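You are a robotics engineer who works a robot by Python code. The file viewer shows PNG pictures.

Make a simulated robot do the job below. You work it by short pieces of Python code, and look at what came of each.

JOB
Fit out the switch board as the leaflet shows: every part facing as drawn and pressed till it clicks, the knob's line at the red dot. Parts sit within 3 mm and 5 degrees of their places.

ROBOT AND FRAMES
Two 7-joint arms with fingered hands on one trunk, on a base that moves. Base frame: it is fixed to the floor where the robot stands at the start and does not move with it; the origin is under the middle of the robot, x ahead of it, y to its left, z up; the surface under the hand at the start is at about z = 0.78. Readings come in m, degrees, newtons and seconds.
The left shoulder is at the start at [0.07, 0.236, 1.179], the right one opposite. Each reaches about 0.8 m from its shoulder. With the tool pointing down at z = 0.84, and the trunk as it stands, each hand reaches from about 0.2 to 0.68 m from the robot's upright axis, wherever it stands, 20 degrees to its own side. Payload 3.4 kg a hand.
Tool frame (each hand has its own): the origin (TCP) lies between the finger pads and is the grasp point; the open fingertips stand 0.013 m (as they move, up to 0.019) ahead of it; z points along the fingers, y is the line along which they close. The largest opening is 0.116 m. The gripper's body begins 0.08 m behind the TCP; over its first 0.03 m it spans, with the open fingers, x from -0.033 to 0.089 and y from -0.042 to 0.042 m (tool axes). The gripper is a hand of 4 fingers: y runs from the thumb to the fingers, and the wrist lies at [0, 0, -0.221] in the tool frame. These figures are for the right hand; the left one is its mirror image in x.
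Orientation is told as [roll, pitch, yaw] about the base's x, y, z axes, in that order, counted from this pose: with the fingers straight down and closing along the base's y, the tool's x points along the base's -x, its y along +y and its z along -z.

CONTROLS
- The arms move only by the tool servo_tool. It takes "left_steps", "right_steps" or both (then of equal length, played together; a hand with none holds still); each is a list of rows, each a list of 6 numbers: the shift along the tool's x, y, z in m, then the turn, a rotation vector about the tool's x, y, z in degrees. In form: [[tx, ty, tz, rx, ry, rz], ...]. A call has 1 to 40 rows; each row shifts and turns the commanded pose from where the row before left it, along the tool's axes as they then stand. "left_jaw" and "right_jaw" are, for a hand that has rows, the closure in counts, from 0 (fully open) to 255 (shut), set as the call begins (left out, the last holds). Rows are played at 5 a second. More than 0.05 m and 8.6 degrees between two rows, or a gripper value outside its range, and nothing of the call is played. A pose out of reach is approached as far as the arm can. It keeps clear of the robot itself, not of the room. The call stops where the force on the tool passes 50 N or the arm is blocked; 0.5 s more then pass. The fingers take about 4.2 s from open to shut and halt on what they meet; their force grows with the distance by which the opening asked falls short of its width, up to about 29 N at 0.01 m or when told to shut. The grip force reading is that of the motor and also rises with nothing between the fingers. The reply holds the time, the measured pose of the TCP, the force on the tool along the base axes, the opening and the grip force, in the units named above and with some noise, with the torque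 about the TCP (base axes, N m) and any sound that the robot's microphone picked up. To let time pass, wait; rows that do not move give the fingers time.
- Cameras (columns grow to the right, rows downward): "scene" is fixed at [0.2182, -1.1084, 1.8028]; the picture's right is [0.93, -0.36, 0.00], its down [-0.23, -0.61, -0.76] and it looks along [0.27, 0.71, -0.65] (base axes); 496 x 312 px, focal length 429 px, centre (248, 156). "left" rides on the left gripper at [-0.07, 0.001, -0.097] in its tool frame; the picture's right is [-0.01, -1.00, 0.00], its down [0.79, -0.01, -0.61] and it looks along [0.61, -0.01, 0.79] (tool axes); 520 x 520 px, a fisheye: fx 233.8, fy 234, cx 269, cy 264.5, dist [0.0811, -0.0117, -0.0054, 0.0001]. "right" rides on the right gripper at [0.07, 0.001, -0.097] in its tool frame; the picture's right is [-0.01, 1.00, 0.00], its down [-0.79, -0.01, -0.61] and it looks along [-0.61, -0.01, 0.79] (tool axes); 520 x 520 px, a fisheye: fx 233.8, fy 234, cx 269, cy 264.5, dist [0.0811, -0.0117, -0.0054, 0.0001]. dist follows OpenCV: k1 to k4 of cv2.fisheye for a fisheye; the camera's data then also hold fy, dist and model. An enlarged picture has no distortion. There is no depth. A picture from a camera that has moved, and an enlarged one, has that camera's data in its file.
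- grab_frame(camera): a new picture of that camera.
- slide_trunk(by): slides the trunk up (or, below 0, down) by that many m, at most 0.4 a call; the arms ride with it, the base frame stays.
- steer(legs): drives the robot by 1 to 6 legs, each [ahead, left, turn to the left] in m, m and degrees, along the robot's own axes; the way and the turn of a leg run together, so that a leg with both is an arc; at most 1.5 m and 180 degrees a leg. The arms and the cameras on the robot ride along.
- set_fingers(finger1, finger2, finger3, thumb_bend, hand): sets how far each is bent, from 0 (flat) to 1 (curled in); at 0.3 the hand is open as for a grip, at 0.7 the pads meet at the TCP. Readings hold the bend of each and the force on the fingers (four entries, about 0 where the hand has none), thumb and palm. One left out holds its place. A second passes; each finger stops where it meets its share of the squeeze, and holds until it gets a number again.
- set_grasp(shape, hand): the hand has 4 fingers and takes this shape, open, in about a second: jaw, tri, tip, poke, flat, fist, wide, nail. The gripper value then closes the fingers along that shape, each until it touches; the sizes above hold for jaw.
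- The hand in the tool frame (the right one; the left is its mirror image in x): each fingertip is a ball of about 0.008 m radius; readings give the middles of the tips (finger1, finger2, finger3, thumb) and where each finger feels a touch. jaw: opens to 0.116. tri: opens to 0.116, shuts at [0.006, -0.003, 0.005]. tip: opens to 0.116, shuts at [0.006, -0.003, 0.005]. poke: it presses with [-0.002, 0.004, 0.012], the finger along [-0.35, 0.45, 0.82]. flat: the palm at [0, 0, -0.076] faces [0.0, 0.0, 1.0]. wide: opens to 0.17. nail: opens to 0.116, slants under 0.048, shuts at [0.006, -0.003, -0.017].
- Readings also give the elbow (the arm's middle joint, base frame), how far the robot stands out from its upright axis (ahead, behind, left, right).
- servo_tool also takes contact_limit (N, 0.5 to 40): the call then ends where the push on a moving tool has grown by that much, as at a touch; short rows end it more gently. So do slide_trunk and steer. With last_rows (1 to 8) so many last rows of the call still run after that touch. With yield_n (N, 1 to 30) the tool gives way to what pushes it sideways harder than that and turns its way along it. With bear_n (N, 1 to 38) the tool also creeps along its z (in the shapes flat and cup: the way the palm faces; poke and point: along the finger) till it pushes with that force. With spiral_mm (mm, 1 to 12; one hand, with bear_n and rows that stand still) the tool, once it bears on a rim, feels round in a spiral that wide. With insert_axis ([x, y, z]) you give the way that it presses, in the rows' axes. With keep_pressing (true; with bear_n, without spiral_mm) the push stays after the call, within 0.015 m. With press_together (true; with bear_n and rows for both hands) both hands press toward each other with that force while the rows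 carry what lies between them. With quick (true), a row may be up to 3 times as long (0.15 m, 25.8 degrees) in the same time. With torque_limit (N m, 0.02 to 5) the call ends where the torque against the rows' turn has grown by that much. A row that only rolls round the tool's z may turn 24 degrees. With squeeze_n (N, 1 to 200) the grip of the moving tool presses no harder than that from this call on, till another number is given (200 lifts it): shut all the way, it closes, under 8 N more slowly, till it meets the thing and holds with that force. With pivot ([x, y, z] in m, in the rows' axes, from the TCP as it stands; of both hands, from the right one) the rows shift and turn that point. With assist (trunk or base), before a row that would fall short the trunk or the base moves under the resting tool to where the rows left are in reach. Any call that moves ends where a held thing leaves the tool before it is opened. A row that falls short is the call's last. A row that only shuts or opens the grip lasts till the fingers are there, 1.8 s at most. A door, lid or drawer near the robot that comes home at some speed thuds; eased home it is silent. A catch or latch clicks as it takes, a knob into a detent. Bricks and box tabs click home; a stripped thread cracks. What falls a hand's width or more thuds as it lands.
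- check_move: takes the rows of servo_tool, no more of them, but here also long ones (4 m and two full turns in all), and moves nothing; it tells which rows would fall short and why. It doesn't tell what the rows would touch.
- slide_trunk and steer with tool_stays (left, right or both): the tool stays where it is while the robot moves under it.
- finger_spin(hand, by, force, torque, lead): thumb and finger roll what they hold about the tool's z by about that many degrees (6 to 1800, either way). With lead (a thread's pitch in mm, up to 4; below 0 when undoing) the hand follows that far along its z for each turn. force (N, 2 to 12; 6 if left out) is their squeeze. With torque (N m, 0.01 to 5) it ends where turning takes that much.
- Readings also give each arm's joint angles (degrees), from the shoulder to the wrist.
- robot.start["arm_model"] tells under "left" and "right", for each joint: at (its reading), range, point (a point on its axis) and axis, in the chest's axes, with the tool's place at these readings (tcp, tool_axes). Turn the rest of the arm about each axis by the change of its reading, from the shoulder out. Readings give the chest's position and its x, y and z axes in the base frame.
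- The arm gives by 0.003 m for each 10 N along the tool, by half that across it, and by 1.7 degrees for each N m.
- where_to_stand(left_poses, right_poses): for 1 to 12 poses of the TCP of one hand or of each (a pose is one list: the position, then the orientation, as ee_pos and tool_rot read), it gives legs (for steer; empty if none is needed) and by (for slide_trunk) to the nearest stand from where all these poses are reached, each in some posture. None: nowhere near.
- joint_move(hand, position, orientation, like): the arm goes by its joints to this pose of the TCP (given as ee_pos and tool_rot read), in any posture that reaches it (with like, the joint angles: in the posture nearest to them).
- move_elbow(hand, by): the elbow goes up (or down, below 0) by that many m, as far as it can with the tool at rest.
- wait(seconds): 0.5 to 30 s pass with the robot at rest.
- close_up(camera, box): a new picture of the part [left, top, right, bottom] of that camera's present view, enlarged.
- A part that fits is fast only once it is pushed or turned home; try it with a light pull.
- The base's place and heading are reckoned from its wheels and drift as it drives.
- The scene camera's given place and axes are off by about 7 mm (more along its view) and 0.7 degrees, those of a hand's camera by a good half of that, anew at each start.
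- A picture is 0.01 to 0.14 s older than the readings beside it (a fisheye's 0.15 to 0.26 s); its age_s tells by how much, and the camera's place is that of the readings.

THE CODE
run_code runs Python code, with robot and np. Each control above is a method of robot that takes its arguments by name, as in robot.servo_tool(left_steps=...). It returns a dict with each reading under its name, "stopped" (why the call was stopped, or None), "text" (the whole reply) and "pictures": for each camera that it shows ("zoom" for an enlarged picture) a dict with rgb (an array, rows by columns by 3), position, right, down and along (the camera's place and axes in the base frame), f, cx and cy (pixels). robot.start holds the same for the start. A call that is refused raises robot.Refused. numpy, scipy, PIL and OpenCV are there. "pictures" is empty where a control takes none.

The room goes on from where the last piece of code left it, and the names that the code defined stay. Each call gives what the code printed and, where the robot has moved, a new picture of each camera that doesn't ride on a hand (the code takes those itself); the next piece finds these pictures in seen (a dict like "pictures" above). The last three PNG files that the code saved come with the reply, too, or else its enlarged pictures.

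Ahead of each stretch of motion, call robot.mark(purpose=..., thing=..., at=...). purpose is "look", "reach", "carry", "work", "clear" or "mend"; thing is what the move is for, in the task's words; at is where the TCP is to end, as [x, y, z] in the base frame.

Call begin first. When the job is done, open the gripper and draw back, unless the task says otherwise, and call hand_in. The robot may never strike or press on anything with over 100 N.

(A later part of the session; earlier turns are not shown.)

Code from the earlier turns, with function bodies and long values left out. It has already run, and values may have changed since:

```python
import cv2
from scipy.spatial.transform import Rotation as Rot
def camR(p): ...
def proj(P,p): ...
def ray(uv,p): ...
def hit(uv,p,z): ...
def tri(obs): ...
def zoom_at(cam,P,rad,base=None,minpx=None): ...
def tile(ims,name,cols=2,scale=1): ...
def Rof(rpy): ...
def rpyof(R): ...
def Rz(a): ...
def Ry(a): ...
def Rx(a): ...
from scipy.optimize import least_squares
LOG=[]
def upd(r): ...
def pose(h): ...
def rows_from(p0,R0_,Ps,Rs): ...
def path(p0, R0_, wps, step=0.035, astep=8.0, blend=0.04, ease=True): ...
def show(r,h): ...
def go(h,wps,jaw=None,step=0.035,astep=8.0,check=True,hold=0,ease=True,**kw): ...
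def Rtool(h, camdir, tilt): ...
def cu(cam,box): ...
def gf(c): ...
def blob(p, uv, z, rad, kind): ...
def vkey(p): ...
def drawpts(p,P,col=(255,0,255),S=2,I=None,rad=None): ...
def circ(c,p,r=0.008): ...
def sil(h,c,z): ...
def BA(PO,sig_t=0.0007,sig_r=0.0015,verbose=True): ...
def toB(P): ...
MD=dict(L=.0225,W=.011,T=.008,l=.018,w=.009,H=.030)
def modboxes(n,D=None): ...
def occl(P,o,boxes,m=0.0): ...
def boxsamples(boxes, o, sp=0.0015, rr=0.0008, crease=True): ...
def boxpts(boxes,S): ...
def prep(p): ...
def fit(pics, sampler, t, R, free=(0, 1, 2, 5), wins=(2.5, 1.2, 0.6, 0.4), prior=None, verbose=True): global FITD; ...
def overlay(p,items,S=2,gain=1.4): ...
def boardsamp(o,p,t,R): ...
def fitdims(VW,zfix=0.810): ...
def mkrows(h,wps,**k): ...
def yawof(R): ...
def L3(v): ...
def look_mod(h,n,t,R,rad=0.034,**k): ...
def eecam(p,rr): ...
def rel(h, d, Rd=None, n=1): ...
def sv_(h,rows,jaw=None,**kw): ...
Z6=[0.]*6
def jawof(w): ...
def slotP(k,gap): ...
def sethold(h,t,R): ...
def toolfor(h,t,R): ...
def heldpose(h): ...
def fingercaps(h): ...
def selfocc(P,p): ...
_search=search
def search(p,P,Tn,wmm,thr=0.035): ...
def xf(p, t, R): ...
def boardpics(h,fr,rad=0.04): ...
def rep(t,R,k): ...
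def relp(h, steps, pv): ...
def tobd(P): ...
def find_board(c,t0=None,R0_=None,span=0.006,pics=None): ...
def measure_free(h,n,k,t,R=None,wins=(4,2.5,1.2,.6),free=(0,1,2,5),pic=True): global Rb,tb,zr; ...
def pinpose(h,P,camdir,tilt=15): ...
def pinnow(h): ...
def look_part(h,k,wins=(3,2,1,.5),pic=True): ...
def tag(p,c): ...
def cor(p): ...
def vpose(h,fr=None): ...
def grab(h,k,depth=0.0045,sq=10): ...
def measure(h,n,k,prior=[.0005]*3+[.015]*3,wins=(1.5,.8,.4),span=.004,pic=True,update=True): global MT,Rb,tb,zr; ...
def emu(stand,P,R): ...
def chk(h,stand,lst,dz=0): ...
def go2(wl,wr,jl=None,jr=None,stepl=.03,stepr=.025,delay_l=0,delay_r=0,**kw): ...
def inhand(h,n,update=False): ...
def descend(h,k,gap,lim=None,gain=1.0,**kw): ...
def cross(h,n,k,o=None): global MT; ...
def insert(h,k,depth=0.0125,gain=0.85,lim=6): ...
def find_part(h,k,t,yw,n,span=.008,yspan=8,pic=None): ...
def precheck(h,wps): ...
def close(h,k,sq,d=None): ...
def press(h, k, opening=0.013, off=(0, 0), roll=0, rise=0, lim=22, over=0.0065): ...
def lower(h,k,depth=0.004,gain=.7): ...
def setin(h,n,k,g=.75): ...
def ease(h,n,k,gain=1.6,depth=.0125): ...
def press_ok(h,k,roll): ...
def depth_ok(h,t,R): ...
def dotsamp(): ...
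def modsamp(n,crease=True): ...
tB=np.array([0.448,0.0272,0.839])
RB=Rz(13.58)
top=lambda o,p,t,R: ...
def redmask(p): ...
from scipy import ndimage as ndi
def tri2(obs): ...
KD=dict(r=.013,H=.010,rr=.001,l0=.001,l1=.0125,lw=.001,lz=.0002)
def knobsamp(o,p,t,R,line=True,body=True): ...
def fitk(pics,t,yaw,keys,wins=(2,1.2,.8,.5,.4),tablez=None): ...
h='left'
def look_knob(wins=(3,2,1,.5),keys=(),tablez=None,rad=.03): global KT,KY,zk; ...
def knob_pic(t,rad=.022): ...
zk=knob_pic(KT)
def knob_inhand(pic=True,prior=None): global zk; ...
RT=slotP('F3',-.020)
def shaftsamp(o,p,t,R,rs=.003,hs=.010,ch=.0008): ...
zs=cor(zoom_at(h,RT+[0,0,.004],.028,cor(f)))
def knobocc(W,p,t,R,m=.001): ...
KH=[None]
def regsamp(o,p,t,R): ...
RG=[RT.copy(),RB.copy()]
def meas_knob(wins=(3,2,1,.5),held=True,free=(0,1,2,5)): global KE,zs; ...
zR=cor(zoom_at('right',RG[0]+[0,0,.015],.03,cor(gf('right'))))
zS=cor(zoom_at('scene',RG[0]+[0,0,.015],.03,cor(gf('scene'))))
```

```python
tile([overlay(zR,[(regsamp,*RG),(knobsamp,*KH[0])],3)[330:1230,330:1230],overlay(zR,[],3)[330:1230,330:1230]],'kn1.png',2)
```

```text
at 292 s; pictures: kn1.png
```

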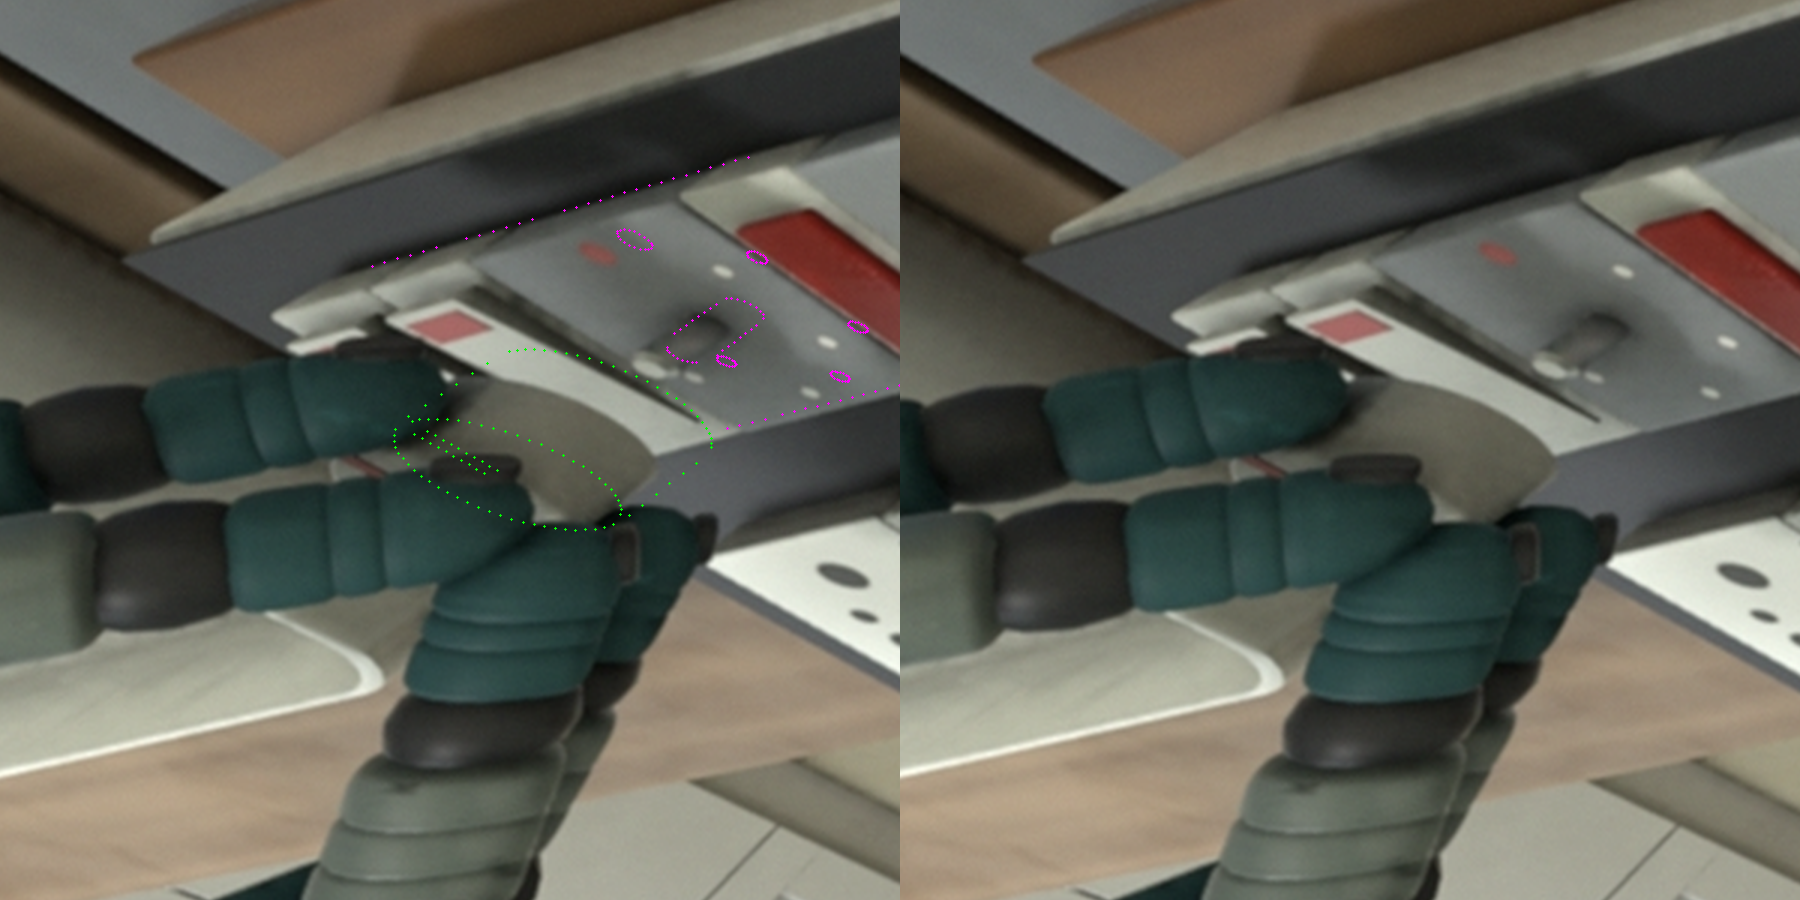

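```python
t0,R0g=RG
dots=[(0,(597,253)),(-60,(723,271)),(-120,(827,342)),(180,(810,393)),(120,(694,378))]
DP=np.array([t0+R0g@Rz(a)@[.0175,0,.0001] for a,_ in dots]);DU=(np.array([u for _,u in dots],float)+330)/3
def camadj(p,x):
    q=dict(p);D=Rot.from_rotvec(x[:3]).as_matrix();q['right'],q['down'],q['along']=(D@camR(p)).T;return q
s=least_squares(lambda x:np.r_[(proj(DP,camadj(zR,x))-DU).ravel(),x*100],np.zeros(3));print(np.degrees(s.x),s.fun.round(2))
zR2=camadj(zR,s.x);zR2['cam']='scene';zR2.pop('sm',None)
tt,RR=fit([zR2],lambda *a:dotsamp(),t0,R0g,free=(0,2),wins=(.6,.4));zR2['position']=zR2['position']-(tt-t0)
K0=dict(KD);tk,Rk=KH[0];ims=[]
for rr_ in (.0130,.0135,.01385):
    sc=rr_/K0['r'];KD.update({k:v*sc for k,v in K0.items()});t_=zk['position']+(tk-zk['position'])*sc
    ims.append(overlay(zR2,[(regsamp,t0,R0g),(knobsamp,t_,Rk)],4)[700:1200,820:1470])
    P,T,W=knobsamp(Rk.T@(zR2['position']-t_),zR2,t_,Rk);Pw=P@Rk.T+t_;q,n,ok=_search(zR2,Pw,T@Rk.T,1.5,.035);ok&=(W==.6)
    print(rr_,(((proj(Pw,zR2)-q)*n).sum(1))[ok].round(1))
KD.update(K0);tile(ims,'kn1.png',2)
```

```text
[-0.5733 -0.0787  0.0782] [ 0.47  0.54  0.24  0.2   0.01 -0.18 -0.36 -0.4  -0.38 -0.25 -1.   -0.14  0.14]
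fit t [0.4819 0.0355 0.8461] rpy [ 0.    0.   13.54] n 99 inl 47 med 1.5
0.013 [ 0.3  0.3  0.3  1.3 -1.7]
0.0135 [ 1.3  0.8 -0.7 -1.2 -1.2 -1.7 -1.7 -1.7 -1.7 -1.7 -1.7 -1.2 -1.2 -1.2 -1.2 -1.2 -1.2 -1.2 -1.2 -1.2 -2.2 -0.7 -1.7]
0.01385 [-1.7  2.8 -1.2  0.8  0.8 -1.7 -2.7  1.8  0.3]
at 292 s; pictures: kn1.png
```

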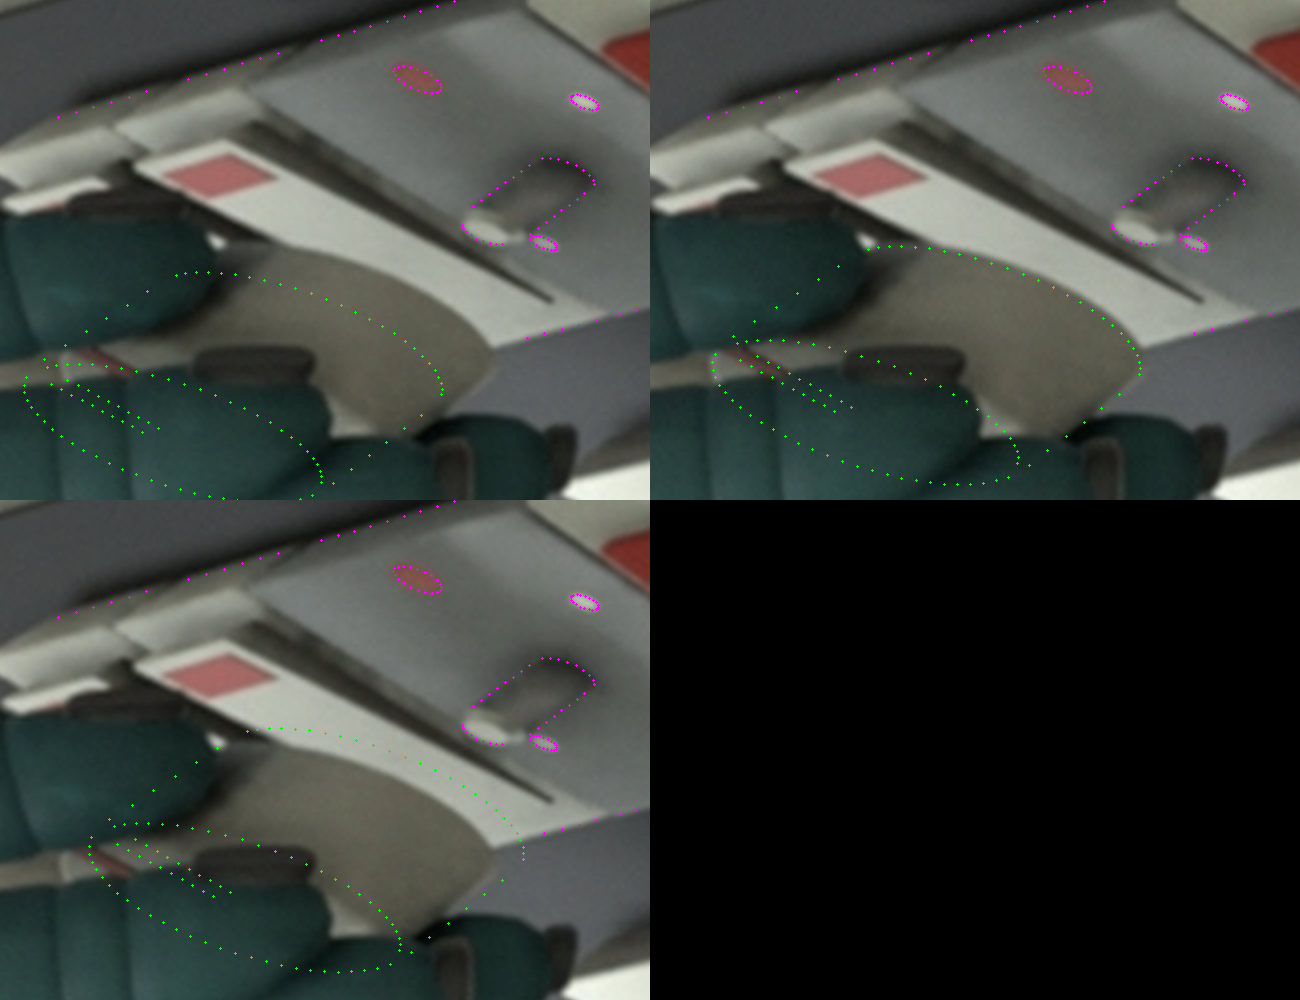

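```python
sc=.01355/K0['r'];KD.update({k:v*sc for k,v in K0.items()});sethold(h,zk['position']+(tk-zk['position'])*sc,Rk)
meas_knob(wins=(1,.5))
def cross_right():
    global zR2
    t0,R0g=RG;z=cor(zoom_at('right',t0+[0,0,.015],.03,cor(gf('right'))));z=camadj(z,s_.x);z['cam']='scene'
    def ds(o,p,t,R):
        P,T,w=dotsamp();ok=~knobocc(P@R.T+t,p,*KH[0]);return P[ok],T[ok],w[ok]
    tt,RR=fit([z],ds,RG0,R0g,free=(0,2),wins=(.8,.6,.4));z['position']=z['position']-(tt-t0);zR2=z
    t_,Rk=KH[0]
    P,T,W=knobsamp(Rk.T@(z['position']-t_),z,t_,Rk);Pw=P@Rk.T+t_;q,n,ok=_search(z,Pw,T@Rk.T,1.5,.035);ok&=(W==.6)
    print('right cam residual px',(((proj(Pw,z)-q)*n).sum(1))[ok].round(1))
    tile([overlay(z,[(regsamp,t0,R0g),(knobsamp,t_,Rk)],4)[650:1300,750:1550]],'kn1.png',1)
s_=s;RG0=RG[0].copy()
e,rv=KE;c=-RB@np.array([e[0],e[1],0])*.75;dz=e[2]-.0135
r=sv_(h,relp(h,[(c*min(1,f*2)+[0,0,-dz*f],[0,0,0]) for f in (.25,.6,.87,1)],KH[0][0]))
meas_knob();cross_right()
```

```text
fit t [0.4814 0.0386 0.8833] rpy [-0.51  0.29 13.43] n 128 inl 126 med 0.02
change [-0.0365 -0.0737 -0.0764] [ 0.1131 -0.03    0.2191] [3.4, 0.0, 0.1, 0.1, 3.4, 0.0]
fit t [0.4819 0.0355 0.8461] rpy [ 0.    0.   13.52] n 129 inl 127 med 0.28
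knob bottom centre vs regulator top (mm) [ 0.1732  2.9236 23.4726] rot [-0.5144  0.2857 -0.0948]
t=292.9 left pos [0.4873, 0.02, 0.8848] rot [0.9, 31.9, 105.1] F [-0.2, -1.1, -0.2] w 0.0135 g 3.9 | stopped: None {'left_touch': [[-0.0185, 0.0145, 0.0043], None, None, [-0.019, -0.0115, 0.0049]], "left joints allow a turn about the tool's z of": [220.0, -120.0]}
fit t [0.4821 0.0366 0.8745] rpy [-0.84  1.01 11.74] n 125 inl 122 med 0.09
change [ 0.0986  0.0122 -0.0279] [-0.4734  0.6348 -1.6819] [3.4, 0.0, 0.0, 0.0, 3.3, 0.1]
fit t [0.4821 0.0365 0.8469] rpy [ 0.    0.   13.59] n 114 inl 108 med 0.33
knob bottom centre vs regulator top (mm) [-0.2511 -0.1043 13.8623] rot [-0.822   1.0214 -1.8415]
fit t [0.4816 0.0355 0.8462] rpy [ 0.    0.   13.59] n 88 inl 48 med 0.01
right cam residual px [ 1.7  1.7  0.7  0.2  0.2 -0.3  0.2 -0.3 -0.8 -1.3 -0.3 -0.3 -0.3 -0.3 -0.3 -0.3 -0.3 -0.3  0.2 -0.3 -0.3 -1.3]
at 293 s; pictures: scene, a.png, kn1.png
```

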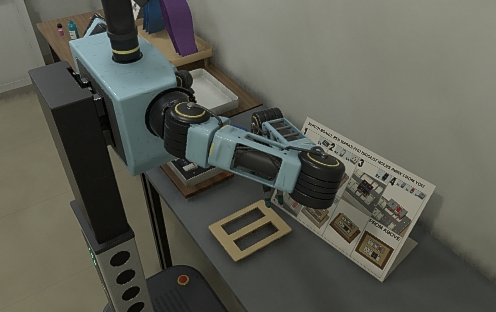

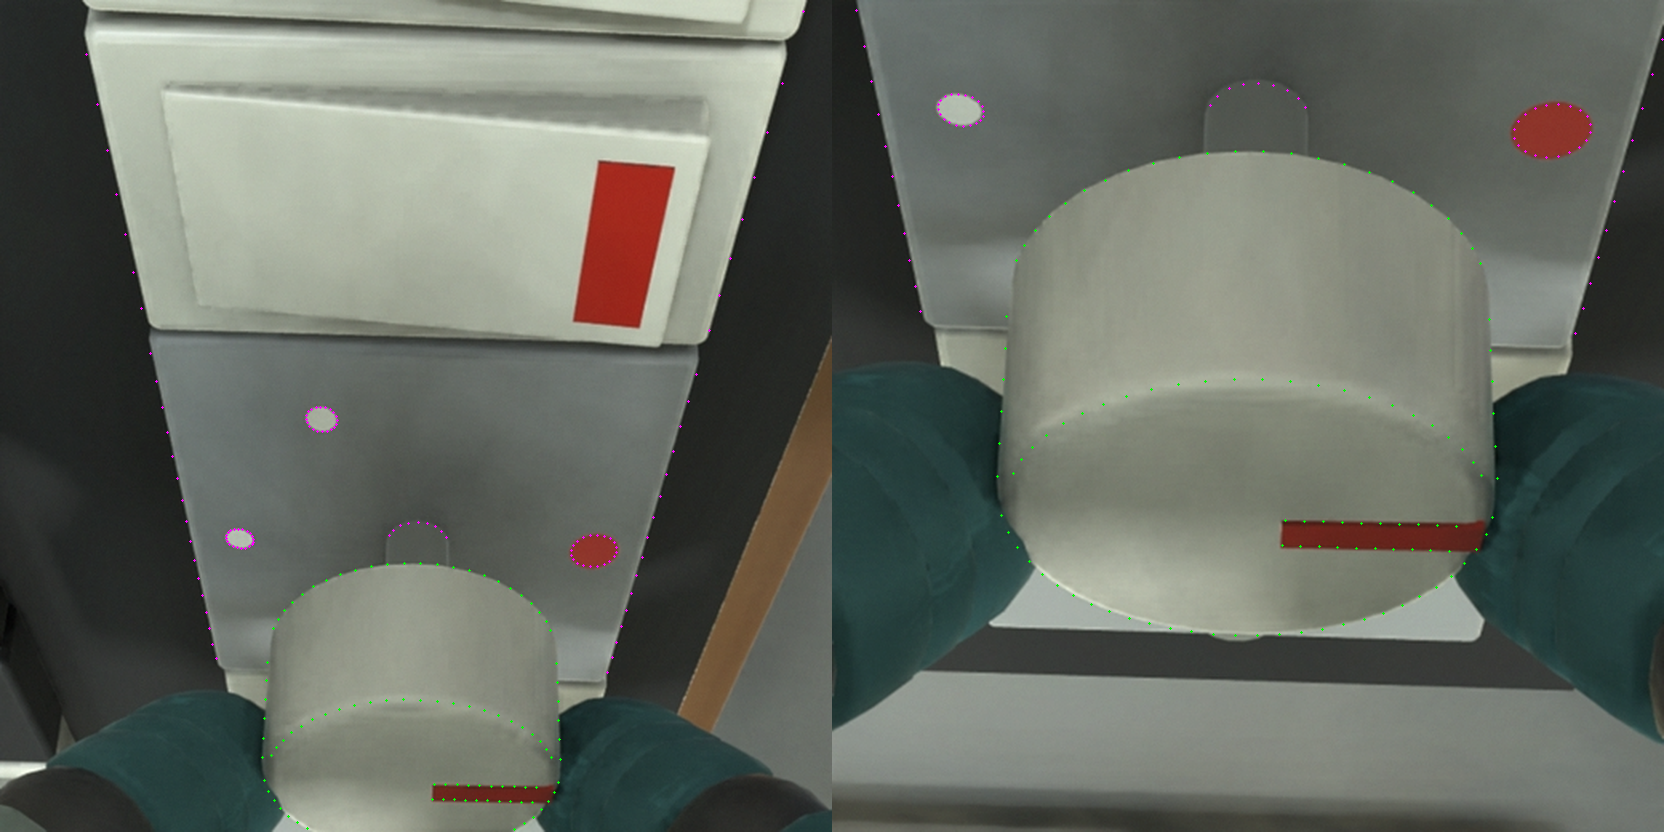

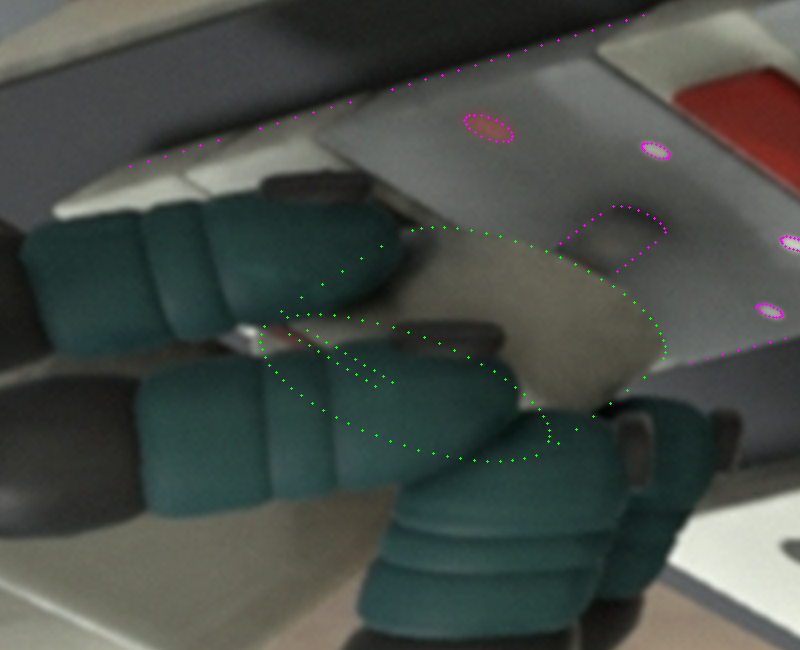

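```python
def avgzoom(cam,P,rad,n=4):
    b=cor(gf(cam));Z=[cor(zoom_at(cam,P,rad,b)) for _ in range(n)];z=dict(Z[0]);z['rgb']=np.mean([q['rgb'].astype(float) for q in Z],0);z.pop('sm',None);return z
def subsearch(p,P,T,wpx=3):
    uv=proj(P,p);tt=proj(P+T*1e-4,p)-uv;tt/=np.linalg.norm(tt,axis=1)[:,None];n=np.c_[-tt[:,1],tt[:,0]]
    im=cv2.GaussianBlur(np.asarray(p['rgb'],np.float32),(0,0),1.0);s=np.arange(-wpx,wpx+.01,.25)
    pr=0
    for a in (-2,-1,0,1,2):
        X=uv[:,None]+n[:,None]*s[None,:,None]+tt[:,None]*a
        pr=pr+np.stack([ndi.map_coordinates(im[...,c],[X[...,1],X[...,0]],order=3,mode='nearest') for c in range(3)],-1)/5
    g=np.linalg.norm(np.gradient(pr,axis=1),axis=-1)*4;i=np.clip(g.argmax(1),1,len(s)-2);k=np.arange(len(P))
    a,b,c=g[k,i-1],g[k,i],g[k,i+1];off=s[i]+.25*.5*(a-c)/np.minimum(a-2*b+c,-1e-9)
    Hh,Ww=im.shape[:2];ok=(b>3)&(np.abs(off)<wpx-.4)&(uv.min(1)>5)&(uv[:,0]<Ww-5)&(uv[:,1]<Hh-5)
    return uv+n*off[:,None],n,ok
def subfit(p,sm,t,R,free=range(6),wpx=(4,2.5)):
    free=list(free)
    for w in wpx:
        P,T,W=sm(R.T@(p['position']-t),p,t,R);q,n,ok=subsearch(p,P@R.T+t,T@R.T,w);ok&=W>.19
        def ap(x):
            d=np.zeros(6);d[free]=x;return t+d[:3]*1e-3,Rot.from_rotvec(d[3:],degrees=True).as_matrix()@R
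        def res(x):
            tt,RR=ap(x);return (((proj(P@RR.T+tt,p)-q)*n).sum(1)*W)[ok]
        s=least_squares(res,np.zeros(len(free)),loss='soft_l1',f_scale=.6);t,R=ap(s.x)
    return t,R,np.median(np.abs(s.fun)),ok.sum()
za=avgzoom(h,KH[0][0]-[0,0,.012],.026)
tr,Rr,m,n=subfit(za,lambda o,p,t,R:regsamp(o,p,t,R),*RG,free=(0,1,2,5));print(tr,Rot.from_matrix(RB.T@Rr).as_rotvec(degrees=True),m,n)
for R_ in (KH[0][1],RB):
    t,R,m,n=subfit(za,knobsamp,KH[0][0],R_,wpx=(4,3,2.5));print(RG[1].T@(t-R[:,2]*KD['H']-RG[0])*1000,Rot.from_matrix(RG[1].T@R).as_rotvec(degrees=True),m,n)
```

```text
[0.4821 0.0363 0.8466] [ 0.      0.     -0.0023] 0.5135517828431504 100
[-0.2675 -0.3438 13.7182] [-1.28    0.7433 -1.6816] 0.3509565459079743 79
[-0.2671 -0.3423 13.719 ] [-1.2781  0.7411 -1.6721] 0.35414748145012076 79
at 293 s; pictures: 1366_zoom.png, 1367_zoom.png, 1368_zoom.png
```

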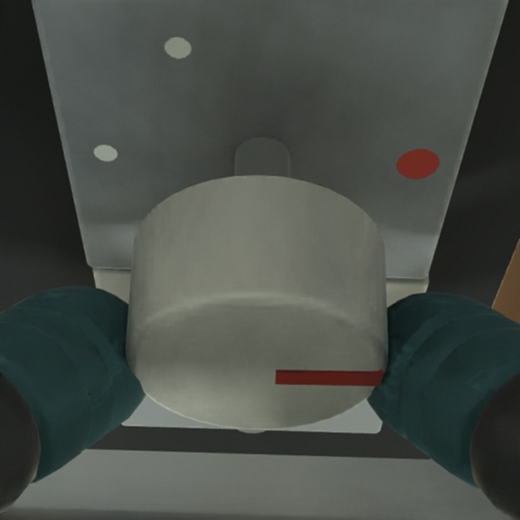

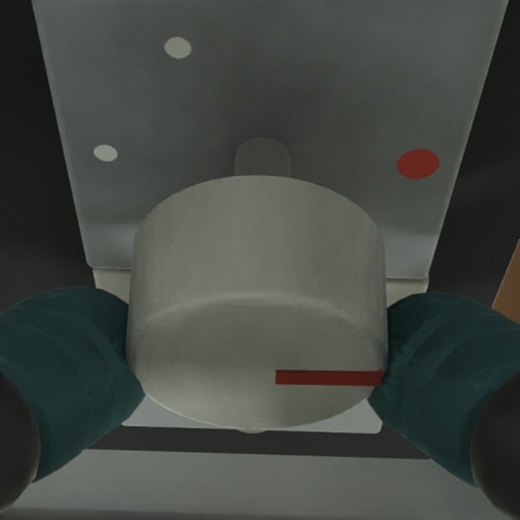

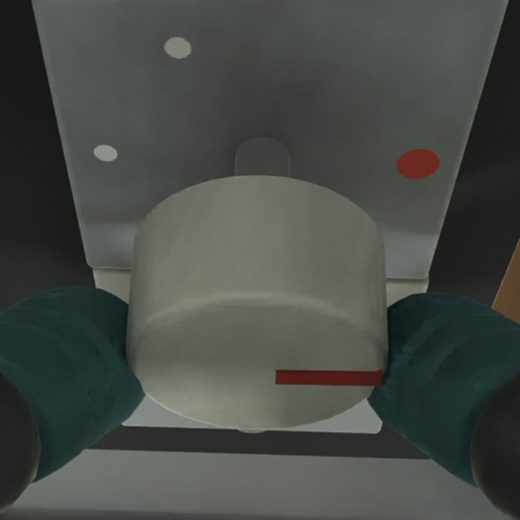

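```python
pv=KH[0][0]-KH[0][1][:,2]*KD['H'];rv=RB@np.array([.7,-.5,1.2]);c=RB@np.array([.0002,.0001,0])
r=sv_(h,relp(h,[(c+[0,0,-z],rv) for z in (.001,.0025,.004,.0055,.0075,.0095,.011)],pv),contact_limit=3)
meas_knob();cross_right()
```

```text
t=294.9 left pos [0.4871, 0.0199, 0.8736] rot [0.5, 31.4, 106.0] F [0.3, -1.0, -0.2] w 0.0135 g 3.4 | stopped: None {'left_touch': [[-0.0192, 0.0135, 0.0036], None, None, [-0.019, -0.0115, 0.0052]], "left joints allow a turn about the tool's z of": [220.0, -120.0]}
fit t [0.4814 0.0365 0.8638] rpy [ 0.85  0.03 15.01] n 129 inl 129 med 0.07
change [-0.2277  0.0609  0.2962] [ 1.2973 -0.3671  2.1426] [3.5, 0.0, 0.0, 0.1, 3.4, 0.0]
fit t [0.4812 0.0363 0.8477] rpy [ 0.    0.   13.38] n 94 inl 92 med 0.27
knob bottom centre vs regulator top (mm) [0.2919 0.4276 2.2521] rot [0.8504 0.0398 1.6262]
fit t [0.4817 0.0355 0.8462] rpy [ 0.    0.   13.38] n 39 inl 16 med 1.53
right cam residual px [-1.5 -1.5 -1.5 -1.5 -2.  -2.  -2.  -2.  -2.  -2.  -2.  -2.  -2.  -2.  -2.  -2.  -2.  -1.5 -1.5 -1.5 -1.5 -1.  -1.  -0.5]
at 295 s; pictures: scene, a.png, kn1.png
```

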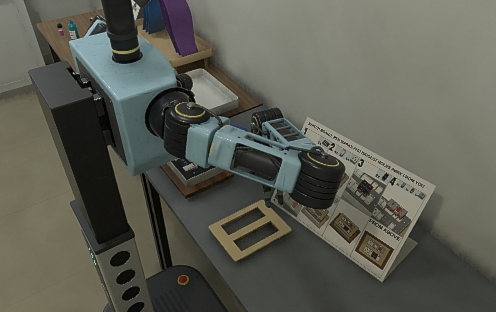

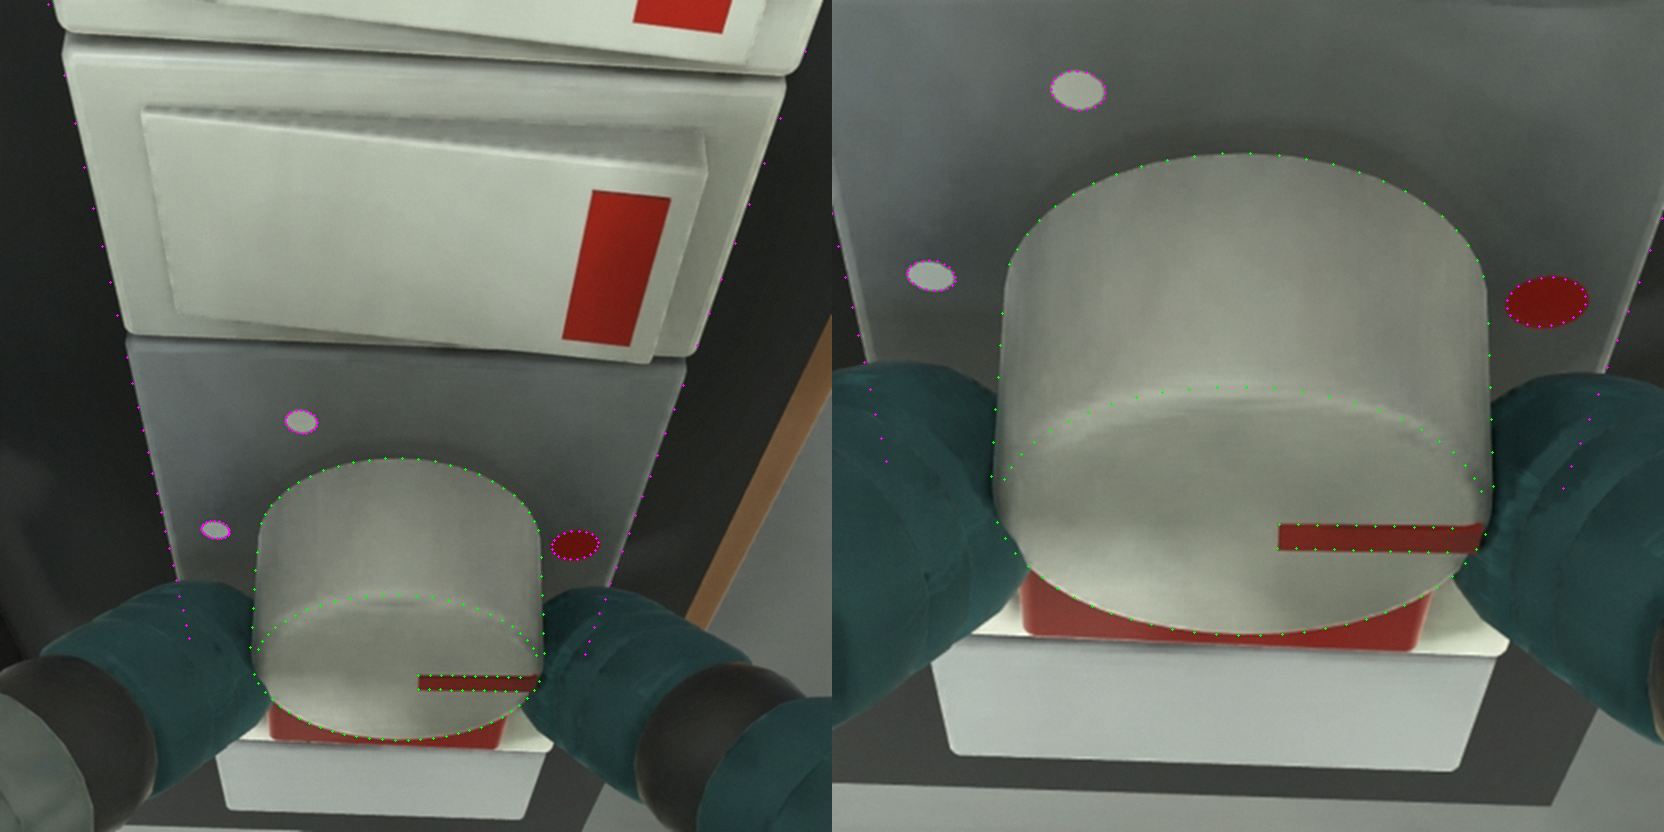

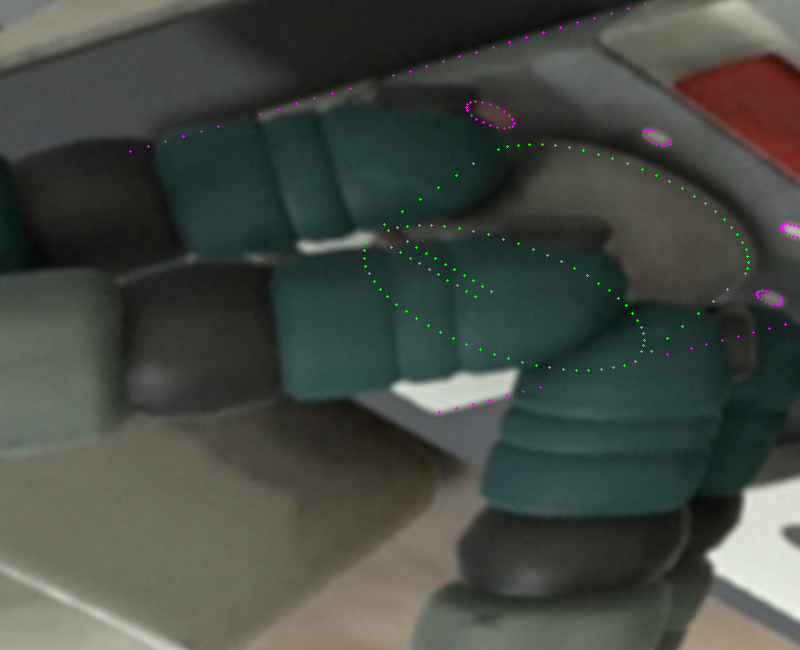

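```python
def fine_knob(t0=None):
    t0=KH[0][0] if t0 is None else t0
    za=avgzoom(h,t0-[0,0,.010],.024,5)
    tr,Rr,m,n=subfit(za,regsamp,*RG,free=(0,1,2,5));print('reg',tr,Rot.from_matrix(RB.T@Rr).as_rotvec(degrees=True),m,n)
    for fr_ in (range(6),(0,1,2,5)):
        t,R,m,n=subfit(za,knobsamp,t0,RB,free=fr_,wpx=(6,3,2.5));print('knob',Rr.T@(t-R[:,2]*KD['H']-tr)*1000,Rot.from_matrix(Rr.T@R).as_rotvec(degrees=True),m,n)
    tile([overlay(za,[(regsamp,tr,Rr),(knobsamp,t,R)],1.6)],'a.png',1)
    return t,R
fine_knob();
```

```text
reg [0.4811 0.0363 0.8477] [ 0.      0.     -0.1422] 0.7476439026551989 76
knob [0.2963 0.2034 2.0983] [0.8047 0.0311 1.4203] 0.2996245609316246 84
knob [ 0.3184 -0.1463  1.9112] [0.     0.     0.2523] 0.41315822658888124 84
at 295 s; pictures: a.png
```

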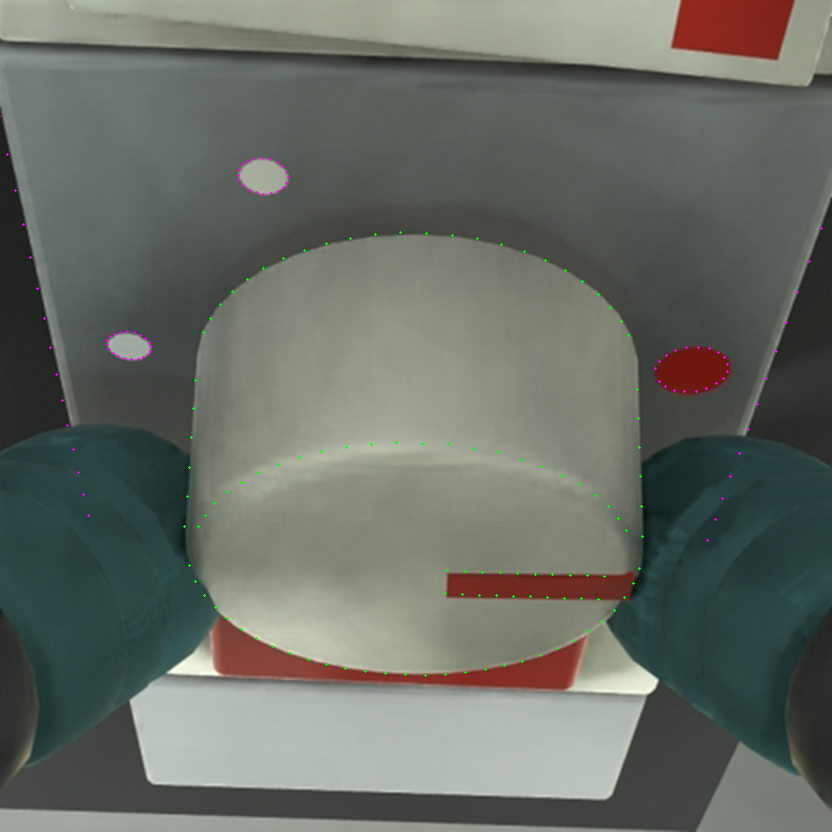

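```python
pv=KH[0][0]
r=sv_(h,relp(h,[([0,0,-z],[0,0,-.5]) for z in (.0006,.0012,.0017)],pv),contact_limit=2.5)
print(r['left_finger forces'])
meas_knob(wins=(2,1,.5));t,R=fine_knob()
```

```text
t=295.7 left pos [0.4867, 0.0197, 0.8733] rot [0.5, 31.4, 106.0] F [-0.5, -0.3, 0.5] w 0.0135 g 4.1 | stopped: None {'left_touch': [[-0.0186, 0.014, 0.0033], None, None, [-0.0192, -0.0113, 0.0044]], "left joints allow a turn about the tool's z of": [220.0, -120.0]}
[3.4, 0.0, 0.0, 0.1, 3.7, 0.0]
fit t [0.4811 0.0364 0.8637] rpy [-0.6   0.01 15.09] n 128 inl 128 med 0.05
change [0.0719 0.1099 0.2194] [-1.3958 -0.3897  0.0843] [3.4, 0.0, 0.0, 0.1, 3.7, 0.0]
fit t [0.4812 0.0356 0.848 ] rpy [ 0.    0.   13.44] n 94 inl 91 med 0.27
knob bottom centre vs regulator top (mm) [0.0407 0.7035 1.9253] rot [-0.5985  0.0052  1.6558]
reg [0.4812 0.0357 0.848 ] [ 0.      0.     -0.1183] 0.7834329019399635 75
knob [0.0401 0.3661 1.6989] [-0.881   0.0758  0.9229] 0.2573320109342936 84
knob [0.038  0.7987 1.9534] [0.     0.     2.8206] 0.46400283690114263 84
at 296 s; pictures: scene, a.png
```

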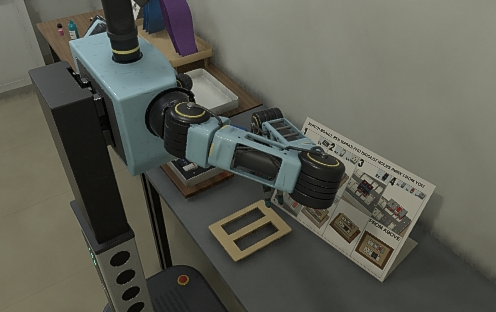

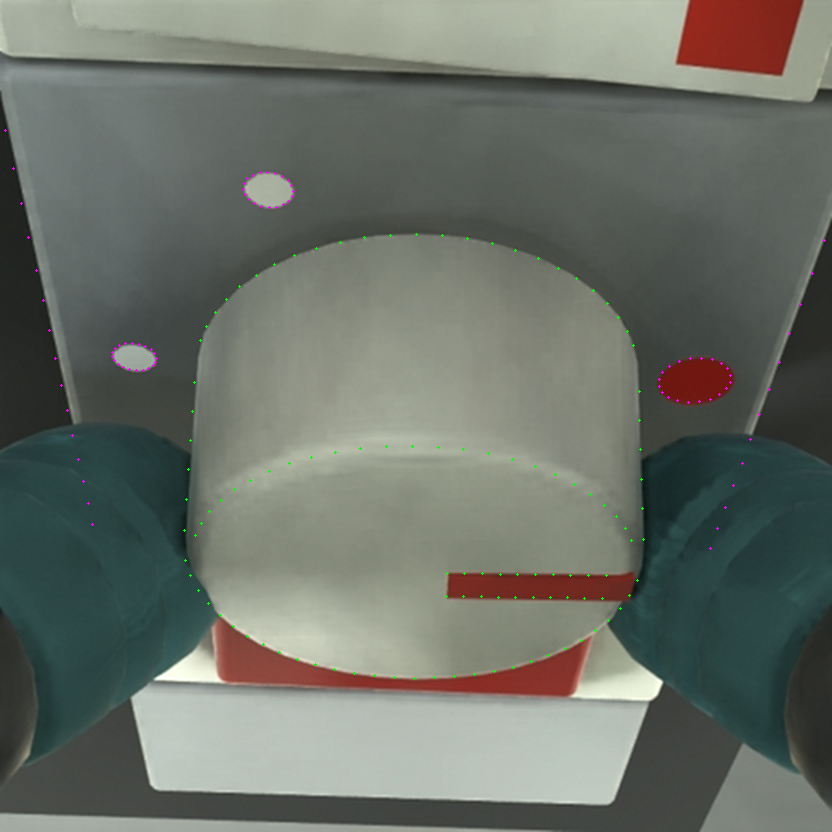

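```python
pv=pinnow(h);ktop=RG[0]+[0,0,KD['H']+.0018];d=ktop+[0,0,.0155]-pv;print(d);d[:2]*=.8
robot.mark(purpose='work',thing='knob',at=L3(pose(h)[0]+d-[0,0,.007]))
r=sv_(h,[Z6]+relp(h,[(d*[0,0,.6],[0,0,0]),(d,[0,0,0])],pv),jaw=jawof(0.036))
print(r['left_fingertips'])
KH[0]=(ktop,RB);meas_knob(held=False);t,R=fine_knob(RG[0]+[0,0,KD['H']+.0018]);print('pin over knob top',RB.T@(pinnow(h)-t)*1000)
```

```text
[-0.0017  0.0028  0.0199]
t=297.5 left pos [0.4872, 0.0217, 0.8934] rot [0.0, 31.0, 105.5] F [0.4, 0.0, -0.6] w 0.0345 g 0.1 | stopped: None {"left joints allow a turn about the tool's z of": [220.0, -120.0]}
[[-0.0191, 0.0264, 0.0058], [0.0191, 0.0255, 0.0051], [0.0187, -0.0264, 0.0047], [-0.0181, -0.0273, 0.0046]]
fit t [0.4829 0.0357 0.8486] rpy [ 0.    0.   13.61] n 103 inl 101 med 0.29
knob bottom centre vs regulator top (mm) [-1.6385  0.3561  1.2122] rot [ 0.      0.     -0.0258]
reg [0.4829 0.0356 0.8484] [0.    0.    0.095] 0.5273293537554947 86
knob [-0.1214  0.5738  2.0572] [-0.9687 -0.0257  1.8594] 0.19263205388289628 82
knob [-0.1399  0.9259  2.2889] [0.    0.    3.256] 0.4522689938953312 81
pin over knob top [ 0.6355 -1.7579 14.8075]
at 298 s; pictures: scene, a.png
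```

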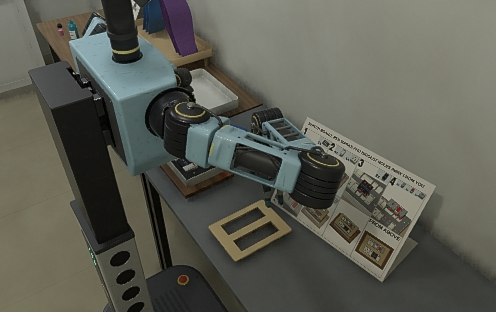

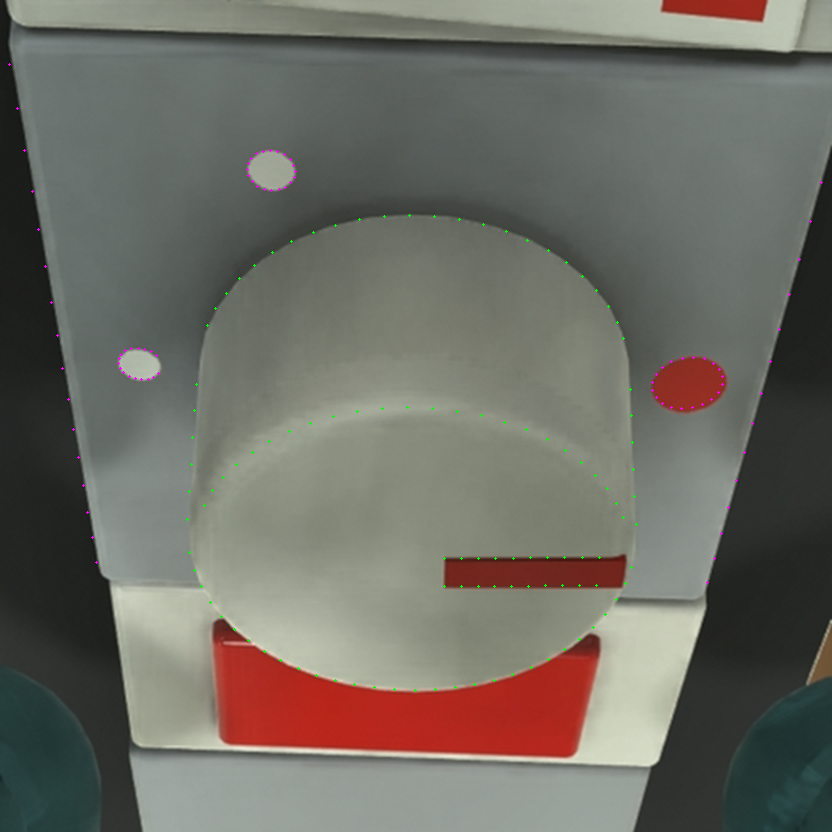

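```python
def line_yaw(t,R,cam=None,n=6,Rref=None):
    cam=cam or h
    za=avgzoom(cam,t+R[:,0]*.006,.012,n);a=za['rgb'];red=(a[...,0]-a[...,1])/(a[...,0]+a[...,1]+1)
    xs=np.linspace(.003,.0115,40);out=[]
    for sgn in (-1,1):
        P=t+np.outer(xs,R[:,0])+R[:,1]*sgn*KD['lw']+R[:,2]*.0002;q,nn,ok=subsearch(za,P,np.tile(R[:,0],(len(xs),1)),6)
        X=[]
        for uv in q[ok]:
            d=ray(uv,za);X.append(za['position']+d*((t+R[:,2]*.0002-za['position'])@R[:,2])/(d@R[:,2]))
        X=(np.array(X)-t)@(RG[1] if Rref is None else Rref);pf=np.polyfit(X[:,0],X[:,1],1);out.append((round(np.degrees(np.arctan(pf[0])),2),round(pf[1]*1000,2),ok.sum()))
    print('line edges: yaw, offset at centre, n',out);return np.mean([o[0] for o in out])
za=avgzoom(h,t-[0,0,.010],.024,5);t6,R6,m,n=subfit(za,knobsamp,t,R,wpx=(4,3,2.5));print(Rot.from_matrix(RG[1].T@R6).as_rotvec(degrees=True))
print(line_yaw(t6,R6),line_yaw(t,R))
```

```text
[-0.9268 -0.1919  2.2539]
line edges: yaw, offset at centre, n [(np.float64(2.96), np.float64(-1.54), np.int64(40)), (np.float64(3.5), np.float64(1.22), np.int64(40))]
line edges: yaw, offset at centre, n [(np.float64(2.82), np.float64(-1.36), np.int64(40)), (np.float64(3.08), np.float64(1.47), np.int64(40))]
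3.23 2.95
at 298 s; pictures: 1422_zoom.png, 1423_zoom.png, 1424_zoom.png
```

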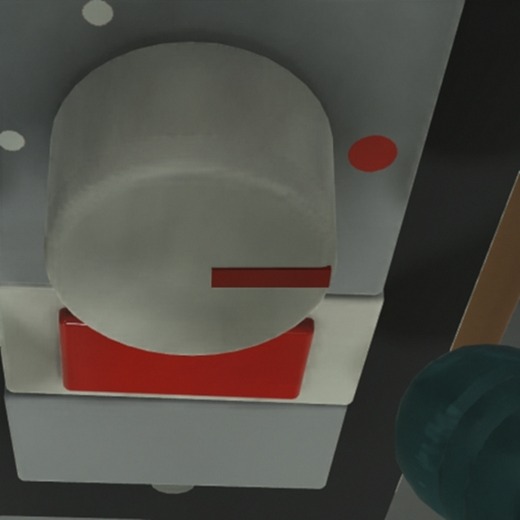

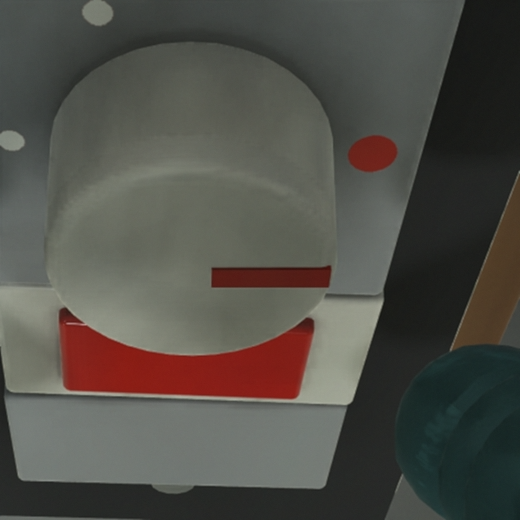

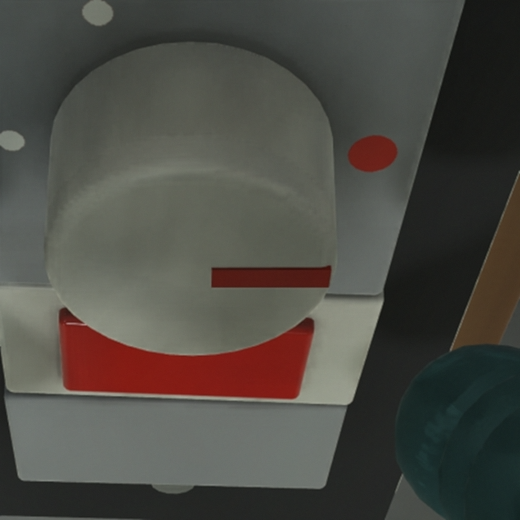

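```python
r=sv_(h,[Z6],jaw=jawof(0.002),squeeze_n=200);print(r['left_fingertips'],r['left_finger forces'])
e=RB.T@(pinnow(h)-t6);print(e*1000);c=-RB@np.array([e[0],e[1]-.0015,0])*.7
r=sv_(h,relp(h,[(c+[0,0,-z],[0,0,0]) for z in (.002,.0035,.0045,.0053,.006,.0067,.0074)],t6),contact_limit=2.5)
print(r['left_fingertips'],r['left_finger forces'])
KH[0]=(t6,RB);meas_knob(held=False,wins=(2,1,.5));t,R=fine_knob(RG[0]+[0,0,KD['H']+.0018])
```

```text
t=299.3 left pos [0.4869, 0.0215, 0.8937] rot [0.1, 31.0, 105.5] F [0.8, -0.2, -0.5] w 0.0000 g 3.1 | stopped: None {'left_mean force': [-0.1, -0.14, 0.2], 'right_mean force': [0.07, 0.02, 0.17], "left joints allow a turn about the tool's z of": [220.0, -120.0]}
[[-0.0189, 0.0087, 0.0062], [0.0187, 0.0062, 0.006], [0.0184, -0.0076, 0.0049], [-0.0177, -0.0055, 0.006]] [0.1, 0.0, 0.0, 0.1, 0.0, 0.1]
[ 0.3191 -1.7477 15.3572]
t=301.3 left pos [0.4854, 0.025, 0.8876] rot [0.1, 31.0, 105.5] F [0.4, 0.5, -0.1] w 0.0000 g 24.7 | stopped: stopped in row 7 (left hand): the force on the tool changed by as much as was asked; the commanded pose now lies on the row's line, as far along as the tool got {"left joints allow a turn about the tool's z of": [220.0, -120.0], 'heard': 'snap', 'stopped in row 7 (left hand)': "the force on the tool changed by as much as was asked; the commanded pose now lies on the row's line, as far along as the tool got"}
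[[-0.0195, 0.0075, 0.0033], [0.0192, 0.0031, 0.0035], [0.0188, -0.0053, 0.0043], [-0.0186, -0.0022, 0.0024]] [0.0, 0.1, 0.1, 0.0, 0.1, 0.0]
fit t [0.4823 0.0366 0.8482] rpy [ 0.   0.  13.6] n 106 inl 102 med 0.33
knob bottom centre vs regulator top (mm) [ 0.138 -0.354  2.231] rot [ 0.      0.     -0.0199]
reg [0.4822 0.0366 0.8482] [0.     0.     0.0562] 0.64285091113667 88
knob [-0.0036  0.3879  2.3623] [ 1.8181 -0.0861  1.3427] 0.28061342784452414 33
knob [-0.0039  0.1563  2.537 ] [0.     0.     1.3165] 0.15996122311878308 29
at 301 s; pictures: scene, a.png
```

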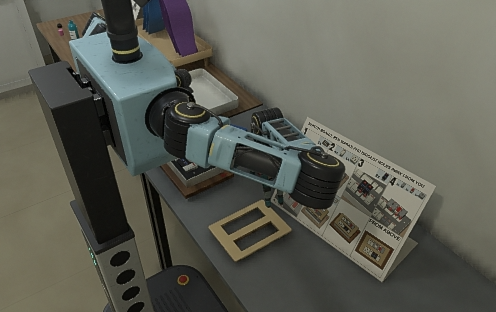

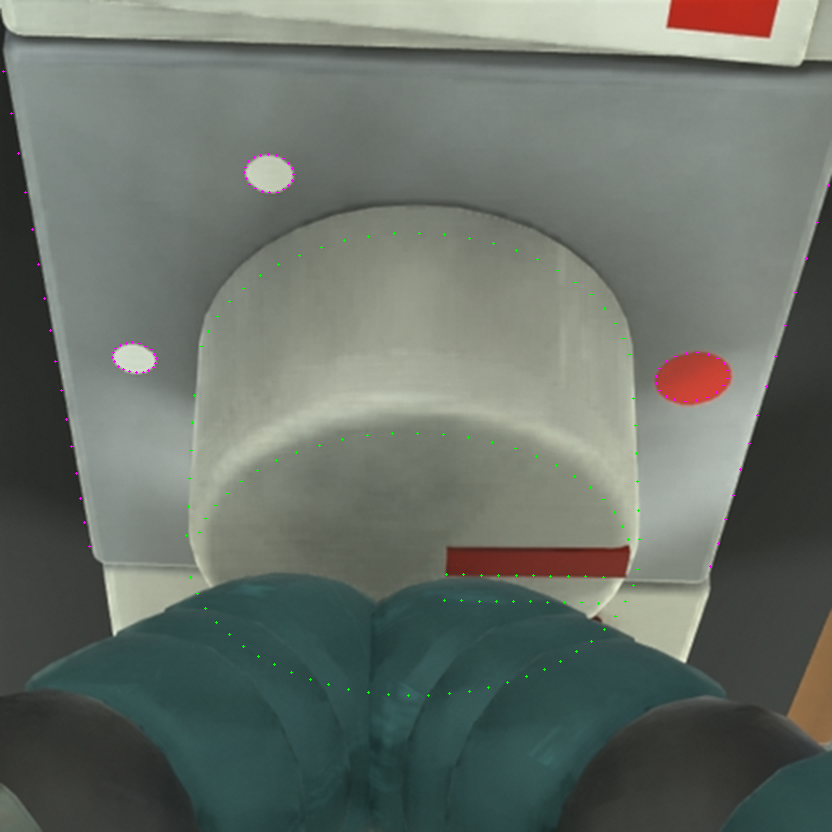

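```python
KH[0]=(RG[0]+[0,0,KD['H']+.0002],RB);t,R=fine_knob();print(line_yaw(t,R),line_yaw(t,R))
za=avgzoom(h,t-[0,0,.010],.024,5)
tr,Rr,m,n=subfit(za,regsamp,*RG);print(Rot.from_matrix(RB.T@Rr).as_rotvec(degrees=True))
```

```text
reg [0.4822 0.0365 0.8481] [0.     0.     0.0474] 0.6200633014074566 88
knob [0.0084 0.1877 0.8606] [-1.6339 -0.098   1.2451] 0.23349184995493347 64
knob [0.0024 0.3886 0.7409] [0.     0.     1.4667] 0.31458922780920495 64
line edges: yaw, offset at centre, n [(np.float64(1.99), np.float64(-1.57), np.int64(40)), (np.float64(2.22), np.float64(1.31), np.int64(40))]
line edges: yaw, offset at centre, n [(np.float64(1.99), np.float64(-1.57), np.int64(40)), (np.float64(2.22), np.float64(1.31), np.int64(40))]
2.105 2.105
[-0.3001 -0.1696  0.122 ]
at 301 s; pictures: a.png
```

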